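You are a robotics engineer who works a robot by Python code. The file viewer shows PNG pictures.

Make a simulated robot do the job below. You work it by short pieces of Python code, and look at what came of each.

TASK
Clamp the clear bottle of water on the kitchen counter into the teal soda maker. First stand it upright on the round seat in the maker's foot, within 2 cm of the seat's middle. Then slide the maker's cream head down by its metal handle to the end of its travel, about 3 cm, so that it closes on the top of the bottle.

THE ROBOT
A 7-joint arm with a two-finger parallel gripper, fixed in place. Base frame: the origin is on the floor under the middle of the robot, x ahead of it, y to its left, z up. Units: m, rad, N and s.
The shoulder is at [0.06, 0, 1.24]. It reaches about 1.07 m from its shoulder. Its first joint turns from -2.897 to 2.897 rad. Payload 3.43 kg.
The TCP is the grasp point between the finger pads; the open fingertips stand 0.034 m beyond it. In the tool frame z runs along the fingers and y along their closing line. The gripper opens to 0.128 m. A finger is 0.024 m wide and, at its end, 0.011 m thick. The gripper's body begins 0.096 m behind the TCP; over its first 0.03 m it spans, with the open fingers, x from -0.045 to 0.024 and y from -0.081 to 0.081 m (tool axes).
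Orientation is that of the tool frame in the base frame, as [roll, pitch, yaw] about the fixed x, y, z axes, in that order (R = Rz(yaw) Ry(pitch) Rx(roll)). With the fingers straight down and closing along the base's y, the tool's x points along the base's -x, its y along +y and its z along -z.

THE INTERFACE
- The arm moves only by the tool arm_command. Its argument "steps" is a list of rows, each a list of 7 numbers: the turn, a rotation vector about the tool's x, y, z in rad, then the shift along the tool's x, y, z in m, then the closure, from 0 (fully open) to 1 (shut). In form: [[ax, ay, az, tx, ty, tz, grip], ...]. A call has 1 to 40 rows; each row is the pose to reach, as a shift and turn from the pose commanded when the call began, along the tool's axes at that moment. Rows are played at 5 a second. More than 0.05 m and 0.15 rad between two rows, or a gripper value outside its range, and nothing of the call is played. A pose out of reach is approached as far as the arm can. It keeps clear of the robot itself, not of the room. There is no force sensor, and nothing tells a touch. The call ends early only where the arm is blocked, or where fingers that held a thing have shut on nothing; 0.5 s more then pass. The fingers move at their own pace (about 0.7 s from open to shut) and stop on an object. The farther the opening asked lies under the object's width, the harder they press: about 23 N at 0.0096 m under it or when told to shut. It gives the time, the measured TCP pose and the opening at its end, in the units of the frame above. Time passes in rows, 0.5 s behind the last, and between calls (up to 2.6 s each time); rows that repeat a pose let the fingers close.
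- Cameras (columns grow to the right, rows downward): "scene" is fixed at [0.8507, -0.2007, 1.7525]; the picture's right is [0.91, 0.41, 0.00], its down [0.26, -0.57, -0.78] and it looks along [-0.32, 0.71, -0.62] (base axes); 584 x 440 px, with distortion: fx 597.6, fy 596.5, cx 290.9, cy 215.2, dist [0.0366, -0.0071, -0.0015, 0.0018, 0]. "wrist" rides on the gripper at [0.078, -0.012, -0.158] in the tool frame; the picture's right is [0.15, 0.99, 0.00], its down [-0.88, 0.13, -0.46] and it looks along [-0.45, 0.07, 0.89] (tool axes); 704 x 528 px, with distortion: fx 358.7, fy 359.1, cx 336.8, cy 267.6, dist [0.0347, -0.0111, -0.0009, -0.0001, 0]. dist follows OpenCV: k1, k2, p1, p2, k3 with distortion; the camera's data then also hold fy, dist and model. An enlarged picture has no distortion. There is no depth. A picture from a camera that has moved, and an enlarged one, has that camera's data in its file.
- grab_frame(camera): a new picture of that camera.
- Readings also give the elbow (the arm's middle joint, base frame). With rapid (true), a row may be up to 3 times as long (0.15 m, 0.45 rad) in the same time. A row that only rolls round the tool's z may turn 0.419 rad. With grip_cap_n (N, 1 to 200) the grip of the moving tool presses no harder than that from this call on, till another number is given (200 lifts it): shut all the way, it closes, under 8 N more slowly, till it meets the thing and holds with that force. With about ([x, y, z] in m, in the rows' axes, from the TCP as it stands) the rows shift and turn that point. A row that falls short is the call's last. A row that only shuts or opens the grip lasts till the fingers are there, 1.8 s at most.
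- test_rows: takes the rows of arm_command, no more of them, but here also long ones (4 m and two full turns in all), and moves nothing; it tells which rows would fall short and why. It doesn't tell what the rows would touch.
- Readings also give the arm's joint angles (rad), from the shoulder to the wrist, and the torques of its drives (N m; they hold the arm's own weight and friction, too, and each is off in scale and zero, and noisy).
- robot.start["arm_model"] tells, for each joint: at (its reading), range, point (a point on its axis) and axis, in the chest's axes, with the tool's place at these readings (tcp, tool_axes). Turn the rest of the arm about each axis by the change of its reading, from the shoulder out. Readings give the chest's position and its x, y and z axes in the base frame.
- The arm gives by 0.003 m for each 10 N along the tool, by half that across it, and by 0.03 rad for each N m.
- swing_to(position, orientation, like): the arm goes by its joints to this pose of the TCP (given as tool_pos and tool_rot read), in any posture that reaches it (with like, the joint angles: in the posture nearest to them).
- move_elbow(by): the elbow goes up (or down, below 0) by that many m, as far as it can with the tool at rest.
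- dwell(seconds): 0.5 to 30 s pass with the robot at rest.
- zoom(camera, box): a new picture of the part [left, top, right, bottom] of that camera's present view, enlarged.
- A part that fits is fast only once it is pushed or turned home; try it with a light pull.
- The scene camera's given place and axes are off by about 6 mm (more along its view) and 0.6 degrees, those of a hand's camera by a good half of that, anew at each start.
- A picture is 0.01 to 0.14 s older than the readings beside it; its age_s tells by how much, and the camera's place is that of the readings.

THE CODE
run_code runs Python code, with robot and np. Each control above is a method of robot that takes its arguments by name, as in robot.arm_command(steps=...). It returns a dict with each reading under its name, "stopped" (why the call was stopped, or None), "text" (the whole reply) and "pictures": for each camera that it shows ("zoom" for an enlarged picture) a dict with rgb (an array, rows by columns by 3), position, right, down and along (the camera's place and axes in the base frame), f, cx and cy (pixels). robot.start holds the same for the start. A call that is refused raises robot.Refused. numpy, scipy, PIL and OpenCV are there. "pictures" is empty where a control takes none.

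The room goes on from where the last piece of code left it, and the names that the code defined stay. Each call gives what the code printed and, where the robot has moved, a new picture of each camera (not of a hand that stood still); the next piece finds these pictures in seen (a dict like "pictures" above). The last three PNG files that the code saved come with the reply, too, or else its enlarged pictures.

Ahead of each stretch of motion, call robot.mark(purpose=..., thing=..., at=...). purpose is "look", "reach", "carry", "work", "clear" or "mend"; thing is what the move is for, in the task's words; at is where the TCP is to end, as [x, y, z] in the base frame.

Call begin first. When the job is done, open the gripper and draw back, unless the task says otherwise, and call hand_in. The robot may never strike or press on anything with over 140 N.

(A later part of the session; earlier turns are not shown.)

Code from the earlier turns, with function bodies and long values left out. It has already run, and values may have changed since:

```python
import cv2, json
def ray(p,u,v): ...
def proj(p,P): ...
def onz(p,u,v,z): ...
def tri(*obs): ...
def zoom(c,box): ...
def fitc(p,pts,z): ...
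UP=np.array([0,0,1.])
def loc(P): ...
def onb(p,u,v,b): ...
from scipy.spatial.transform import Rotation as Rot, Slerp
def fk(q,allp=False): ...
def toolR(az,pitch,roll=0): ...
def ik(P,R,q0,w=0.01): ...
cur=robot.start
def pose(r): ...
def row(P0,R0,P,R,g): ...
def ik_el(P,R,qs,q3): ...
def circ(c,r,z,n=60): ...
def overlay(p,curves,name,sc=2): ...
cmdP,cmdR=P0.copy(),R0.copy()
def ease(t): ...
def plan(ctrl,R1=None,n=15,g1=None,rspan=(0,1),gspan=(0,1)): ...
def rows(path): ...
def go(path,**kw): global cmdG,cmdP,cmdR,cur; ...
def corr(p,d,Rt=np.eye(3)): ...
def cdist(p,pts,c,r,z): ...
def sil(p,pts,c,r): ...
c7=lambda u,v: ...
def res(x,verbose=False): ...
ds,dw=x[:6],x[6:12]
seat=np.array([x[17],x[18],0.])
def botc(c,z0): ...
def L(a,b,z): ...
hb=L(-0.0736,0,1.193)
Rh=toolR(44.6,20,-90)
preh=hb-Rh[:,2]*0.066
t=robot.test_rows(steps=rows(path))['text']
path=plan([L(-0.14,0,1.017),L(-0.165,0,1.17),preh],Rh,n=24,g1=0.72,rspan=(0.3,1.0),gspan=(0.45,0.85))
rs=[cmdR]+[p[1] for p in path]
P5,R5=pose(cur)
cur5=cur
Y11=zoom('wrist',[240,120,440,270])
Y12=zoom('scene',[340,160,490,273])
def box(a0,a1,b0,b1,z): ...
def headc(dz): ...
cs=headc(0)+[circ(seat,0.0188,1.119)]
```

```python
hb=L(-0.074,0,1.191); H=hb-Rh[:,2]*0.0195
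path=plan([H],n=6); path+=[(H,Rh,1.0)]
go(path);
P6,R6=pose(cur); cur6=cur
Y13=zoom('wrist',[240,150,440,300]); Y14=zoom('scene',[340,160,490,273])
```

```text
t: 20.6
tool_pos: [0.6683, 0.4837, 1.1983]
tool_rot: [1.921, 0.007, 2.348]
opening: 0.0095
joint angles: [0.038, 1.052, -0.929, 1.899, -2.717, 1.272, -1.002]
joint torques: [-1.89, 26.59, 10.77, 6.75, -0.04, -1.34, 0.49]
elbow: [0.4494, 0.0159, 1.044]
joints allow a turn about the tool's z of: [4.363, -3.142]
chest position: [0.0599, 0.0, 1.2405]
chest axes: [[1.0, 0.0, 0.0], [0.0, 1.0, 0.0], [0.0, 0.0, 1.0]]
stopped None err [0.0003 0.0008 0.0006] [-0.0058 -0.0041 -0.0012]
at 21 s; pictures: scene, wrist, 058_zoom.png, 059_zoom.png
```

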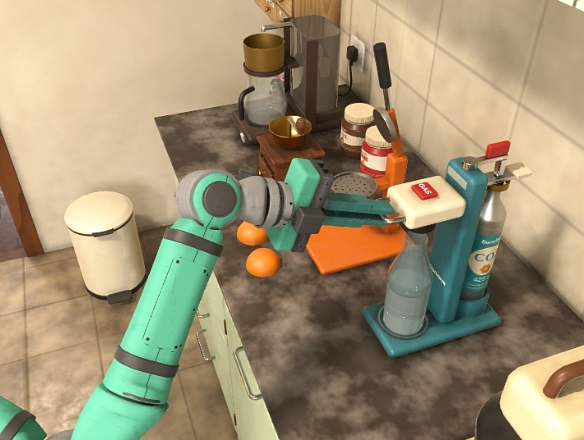

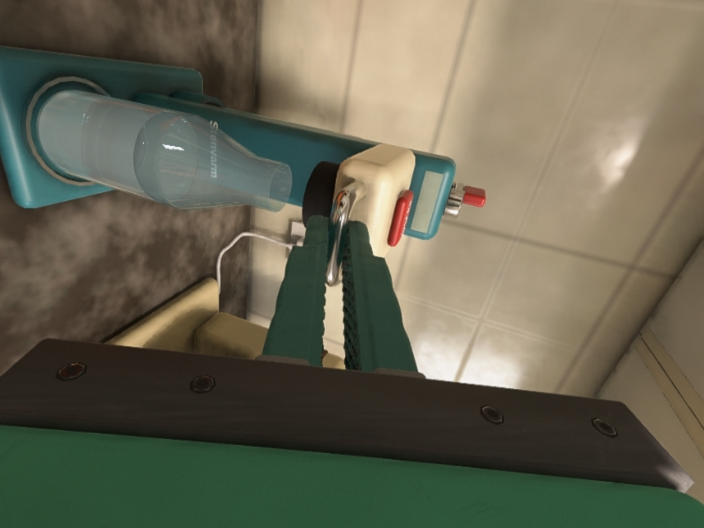

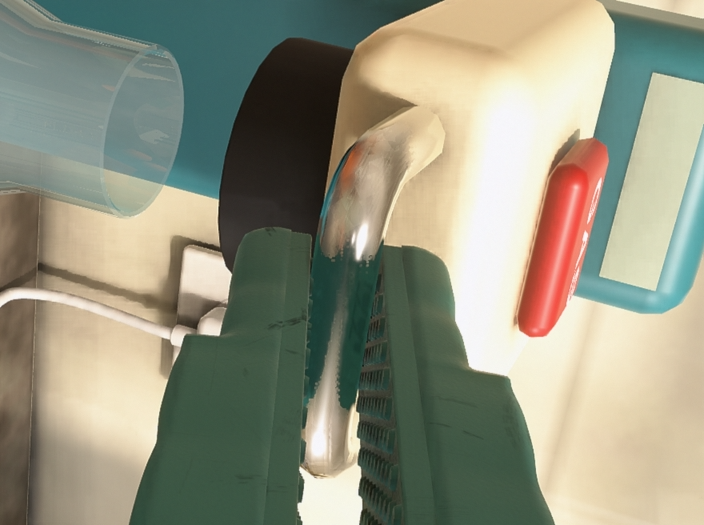

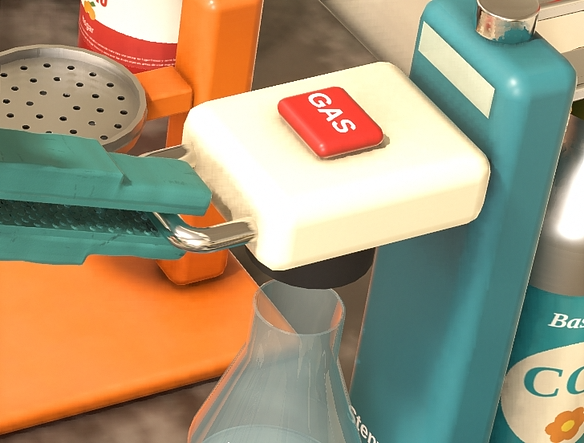

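```python
Hd=H-UP*0.034
robot.mark(purpose='work',thing="metal handle of the soda maker's head",at=[float(v) for v in Hd])
go(plan([Hd],n=9));
P7,R7=pose(cur); cur7=cur
print('moved',loc(P7)-loc(P6), 'bar', loc(P7+R7[:,2]*0.0195)-loc(P6+R6[:,2]*0.0195))
Y15=zoom('wrist',[240,150,440,300]); Y16=zoom('scene',[340,160,490,273])
def gas(p):
    im=p['rgb'].astype(int); m=((im[...,0]>120)&(im[...,0]>2*im[...,1])&(np.abs(im[...,1]-im[...,2])<22)).astype(np.uint8)
    m[:, :250]=0; m[:60]=0; m=cv2.morphologyEx(m,cv2.MORPH_CLOSE,np.ones((5,5),np.uint8))
    c=max(cv2.findContours(m,cv2.RETR_EXTERNAL,cv2.CHAIN_APPROX_NONE)[0],key=cv2.contourArea); M=cv2.moments(cv2.convexHull(c))
    return loc(onb(corr(p,ds),M['m10']/M['m00'],M['m01']/M['m00'],0))
print(gas(Y12),gas(Y14),gas(Y16))
def force(c,c0):
    q=np.array(c['joint angles']); f=lambda q:(lambda P,R:P+R[:,2]*0.0195)(*fk(q))
    J=np.array([(f(q+1e-5*e)-f(q))/1e-5 for e in np.eye(7)])
    return np.linalg.lstsq(J,np.array(c['joint torques'])-np.array(c0['joint torques']),rcond=None)[0]
print(force(cur7,cur5),force(cur6,cur5))
```

```text
t: 22.8
tool_pos: [0.667, 0.4825, 1.1692]
tool_rot: [1.908, 0.008, 2.349]
opening: 0.0095
joint angles: [0.059, 0.995, -0.963, 1.908, -2.765, 1.22, -1.007]
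joint torques: [-0.14, 19.85, 5.34, 4.91, 1.12, 0.89, 0.32]
elbow: [0.4402, 0.0135, 1.0251]
joints allow a turn about the tool's z of: [4.363, -3.316]
chest position: [0.0596, 0.0, 1.2405]
chest axes: [[1.0, -0.0001, 0.0001], [0.0001, 1.0, 0.0], [-0.0001, 0.0, 1.0]]
stopped None err [-0.001  -0.0004  0.0055] [ 0.0026 -0.0141 -0.0002]
moved [-0.0018  0.0001 -0.0291] bar [-0.0017  0.0001 -0.0289]
[0.     0.     1.2136] [-0.      0.      1.2131] [-0.0001 -0.      1.1839]
[-9.2861 -6.1344 -9.4132] [-3.6751  0.3687  1.2708]
at 23 s; pictures: scene, wrist, 062_zoom.png, 063_zoom.png
```

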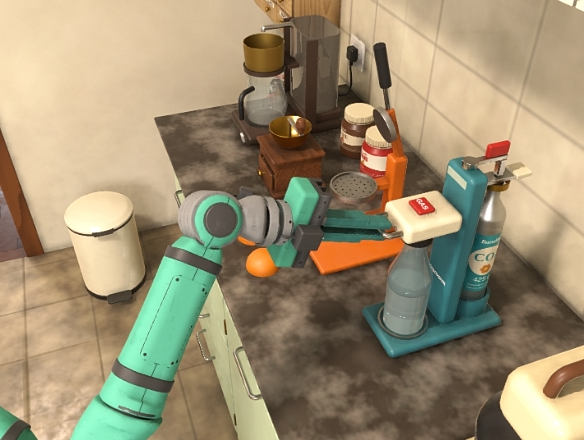

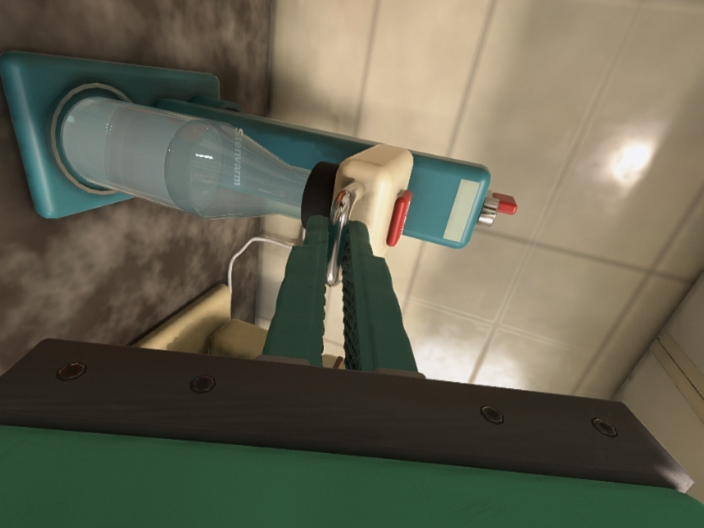

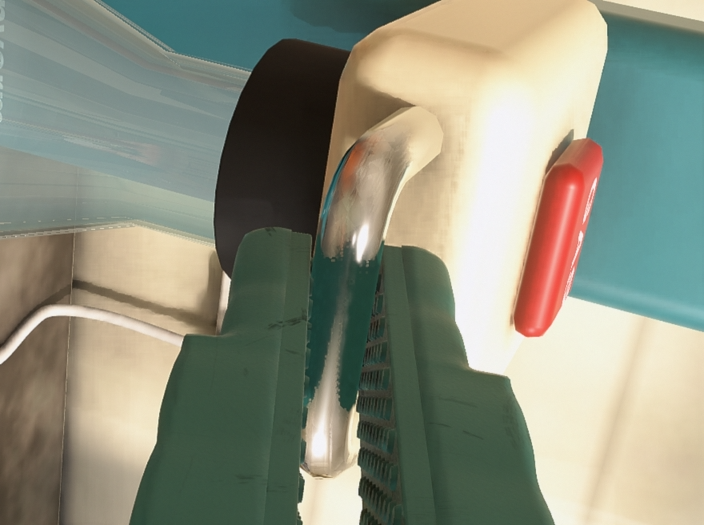

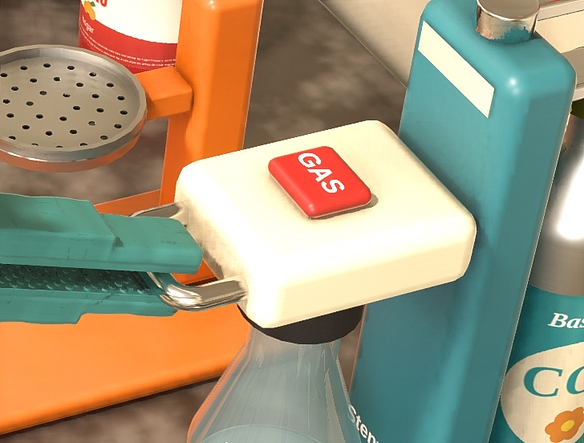

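```python
Hd2=Hd-UP*0.003
robot.mark(purpose='work',thing="metal handle of the soda maker's head",at=[float(v) for v in Hd2])
go(plan([Hd2],n=2));
P8,R8=pose(cur); cur8=cur
Y17=zoom('scene',[340,160,490,273])
print('moved',loc(P8)-loc(P7)); print(gas(Y16),gas(Y17),force(cur8,cur5))
```

```text
t: 23.3
tool_pos: [0.667, 0.4824, 1.1691]
tool_rot: [1.904, 0.006, 2.351]
opening: 0.0095
joint angles: [0.059, 0.993, -0.963, 1.908, -2.768, 1.216, -1.007]
joint torques: [0.43, 17.81, 3.49, 2.26, 1.35, 1.71, 0.31]
elbow: [0.4386, 0.0119, 1.0214]
joints allow a turn about the tool's z of: [4.363, -3.316]
chest position: [0.0595, -0.0001, 1.2406]
chest axes: [[1.0, 0.0, 0.0003], [0.0, 1.0, 0.0001], [-0.0003, -0.0001, 1.0]]
stopped None err [-0.001  -0.0005  0.0084] [ 0.0069 -0.0155  0.0018]
moved [-0.0001 -0.0001 -0.0001]
[-0.0001 -0.      1.1839] [-0.0001  0.      1.1839] [ -6.0714  -4.2708 -13.7126]
at 23 s; pictures: scene, wrist, 066_zoom.png
```

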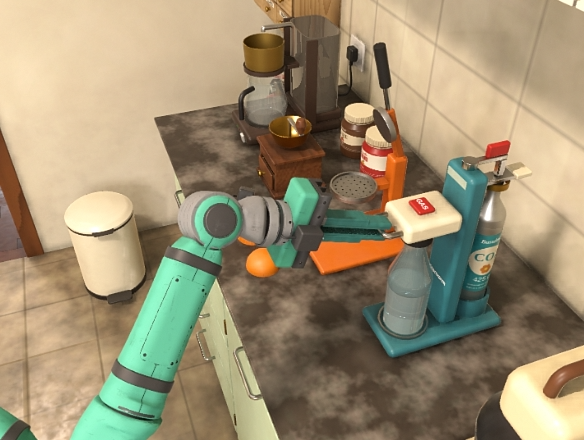

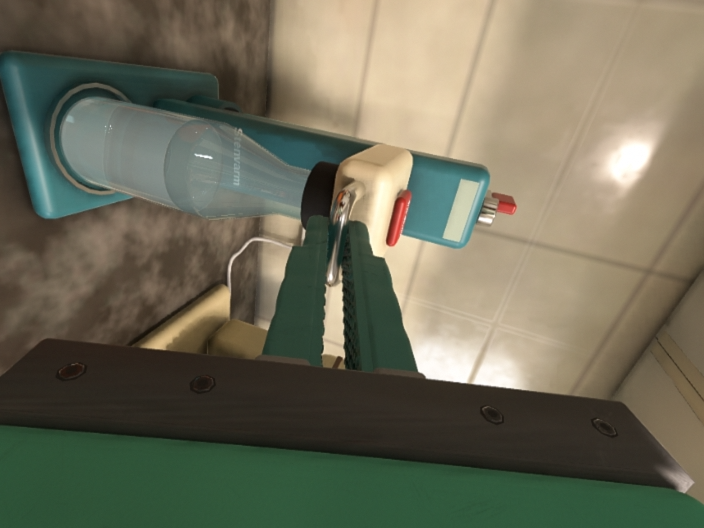

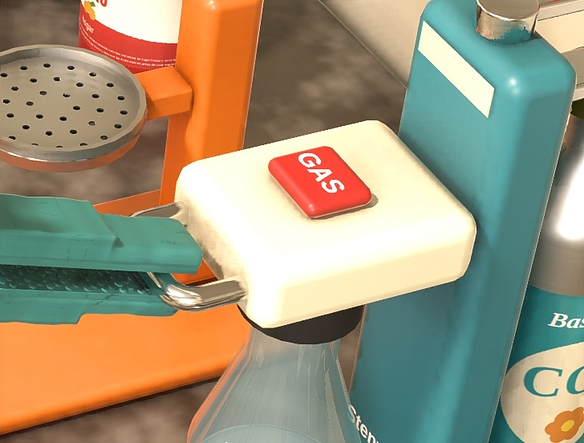

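```python
rel=H-UP*0.0305; end=rel-Rh[:,2]*0.13
path=[(rel-UP*0.002,Rh,0.72),(rel,Rh,0.72),(rel-Rh[:,2]*0.001,Rh,0.72)]+[(rel-Rh[:,2]*(0.001+0.129*ease(t)),Rh,float(0.72-0.72*np.clip((t-0.3)/0.6,0,1))) for t in np.linspace(0,1,9)[1:]]
t=robot.test_rows(steps=rows(path))['text']; print(t)
robot.mark(purpose='clear',thing="metal handle of the soda maker's head",at=[float(v) for v in end])
go(path);
Y18=zoom('scene',[340,160,490,273]); print(gas(Y18))
Y19=zoom('scene',[310,170,560,360])
P9,R9=pose(cur); Y20=zoom('wrist',[60,30,460,330])
cs=botc(seat,0.921)+[circ(seat,0.0449,0.9256)]+headc(-0.0305)
overlay(corr(Y19,ds),cs,'a.png'); overlay(corr(Y20,dw,R9),[],'b.png')
```

```text
every row is in reach
t: 26.0
tool_pos: [0.5821, 0.3984, 1.2119]
tool_rot: [1.915, -0.002, 2.349]
opening: 0.1281
joint angles: [0.18, 0.977, -0.929, 2.257, -2.679, 1.487, -0.956]
joint torques: [0.75, 22.87, 9.93, 4.06, -0.6, -0.97, 0.07]
elbow: [0.4329, -0.0351, 1.0168]
joints allow a turn about the tool's z of: [4.363, -3.142]
chest position: [0.0596, 0.0001, 1.2405]
chest axes: [[1.0, 0.0, 0.0001], [0.0, 1.0, 0.0], [-0.0001, 0.0, 1.0]]
stopped None err [0.0011 0.0013 0.0003] [ 0.0048 -0.0021 -0.0002]
[-0.0001 -0.      1.1839]
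at 26 s; pictures: scene, wrist, a.png, b.png
```

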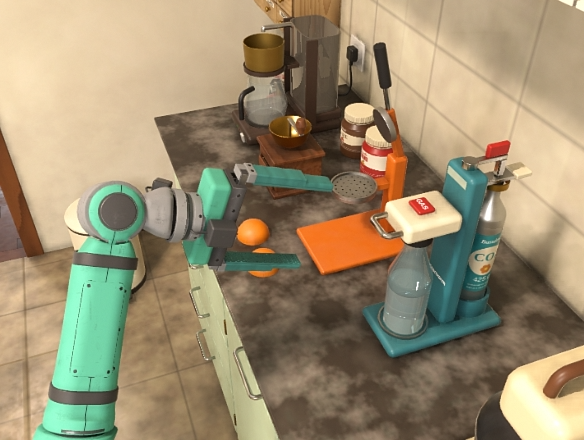

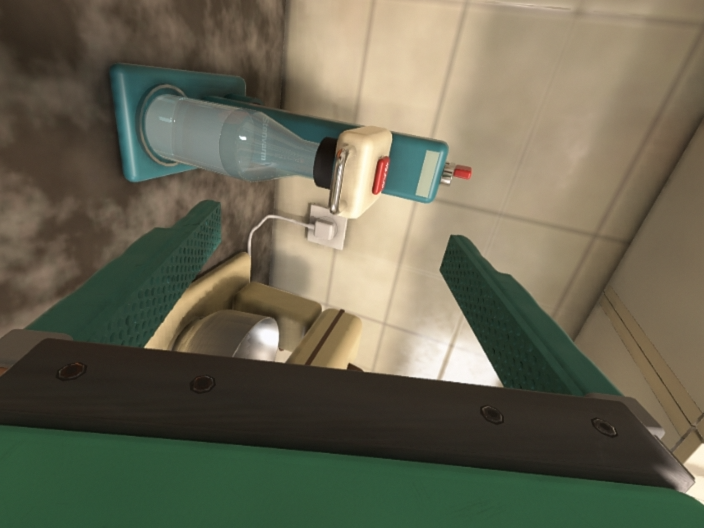

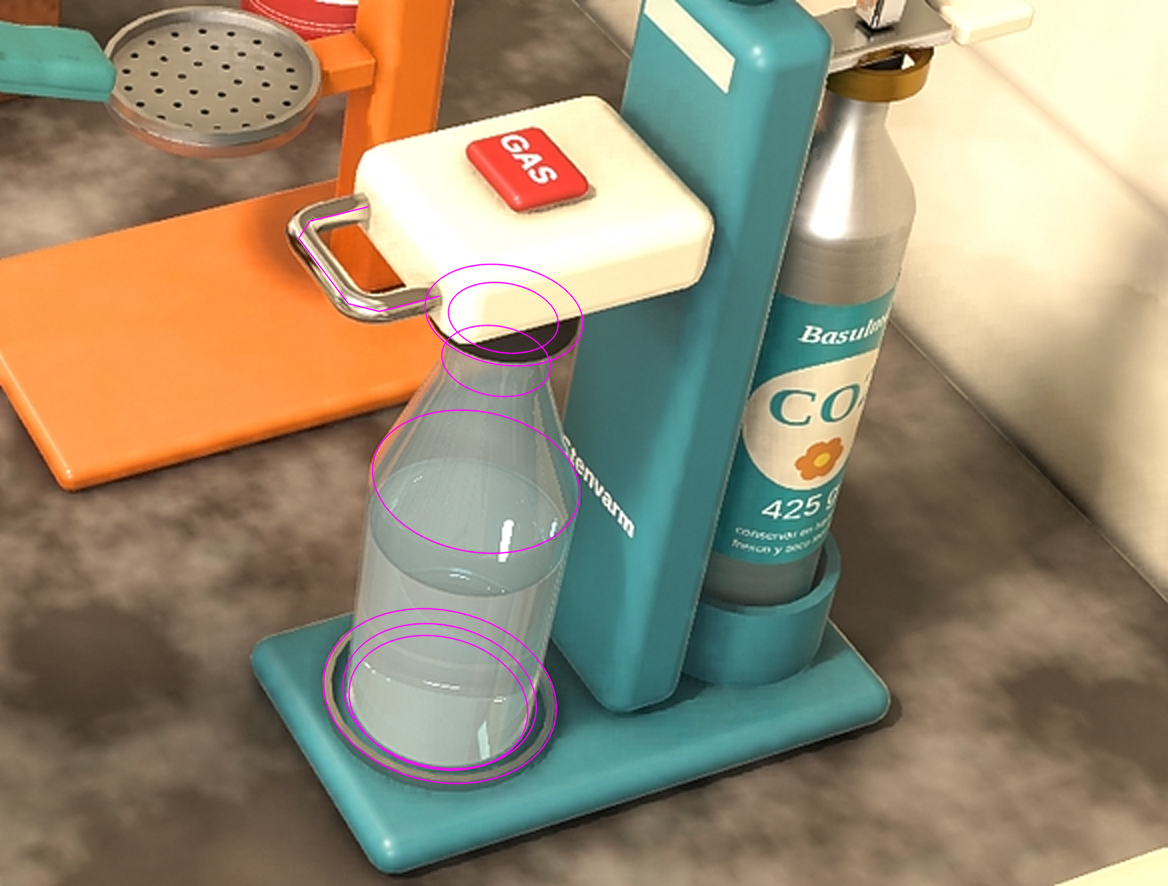

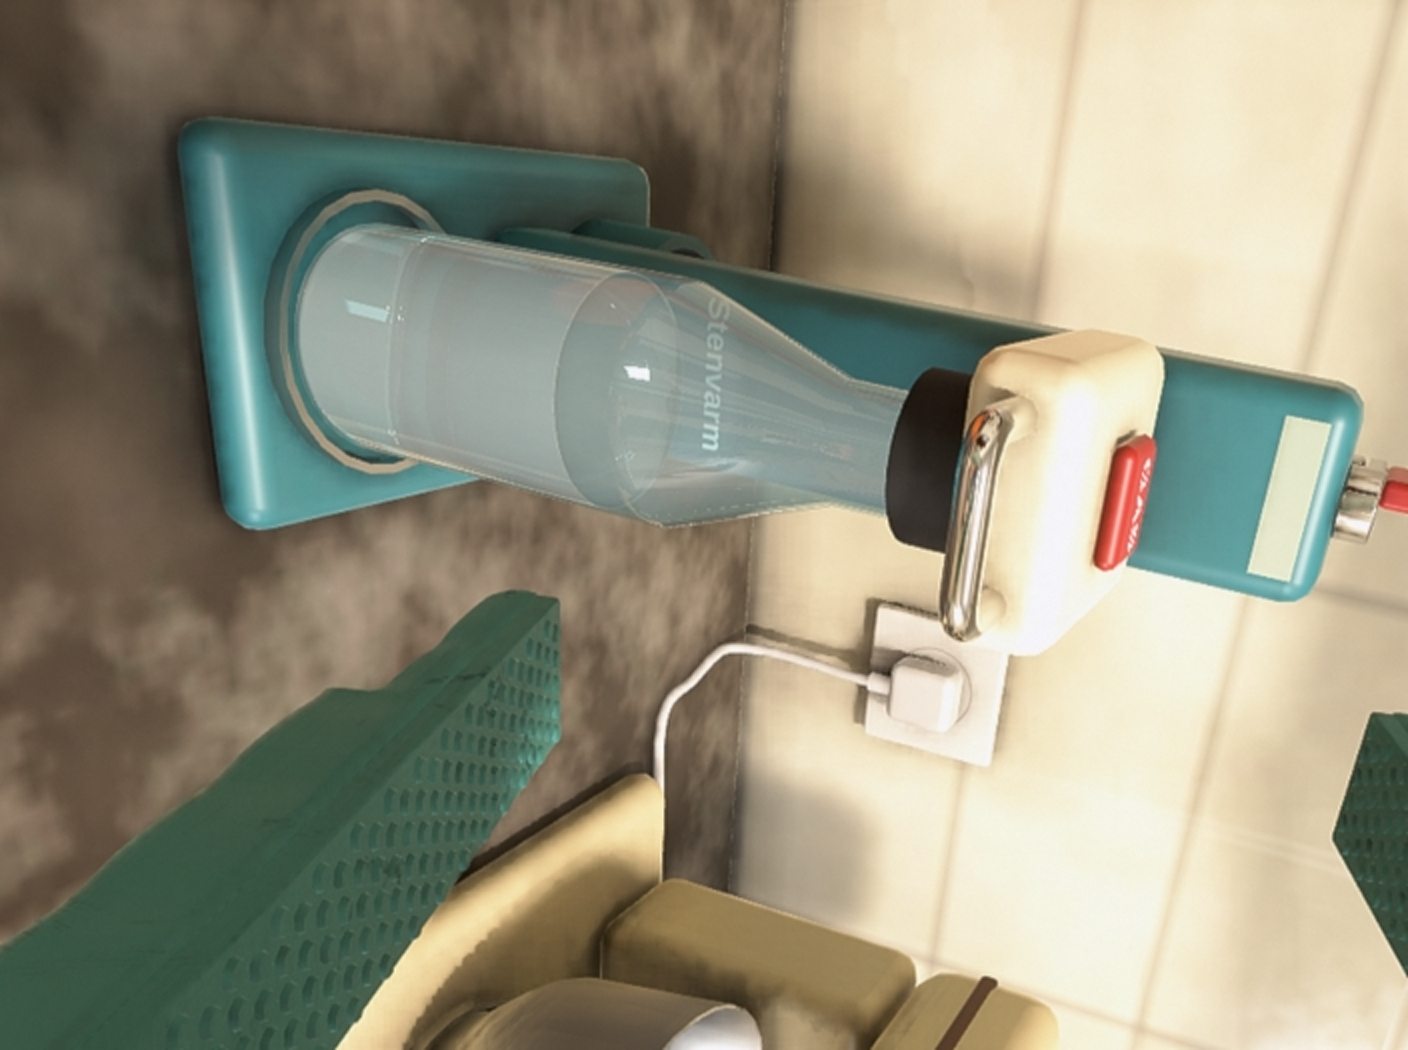

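Request:
hand_in()

```text
Handed in.
```

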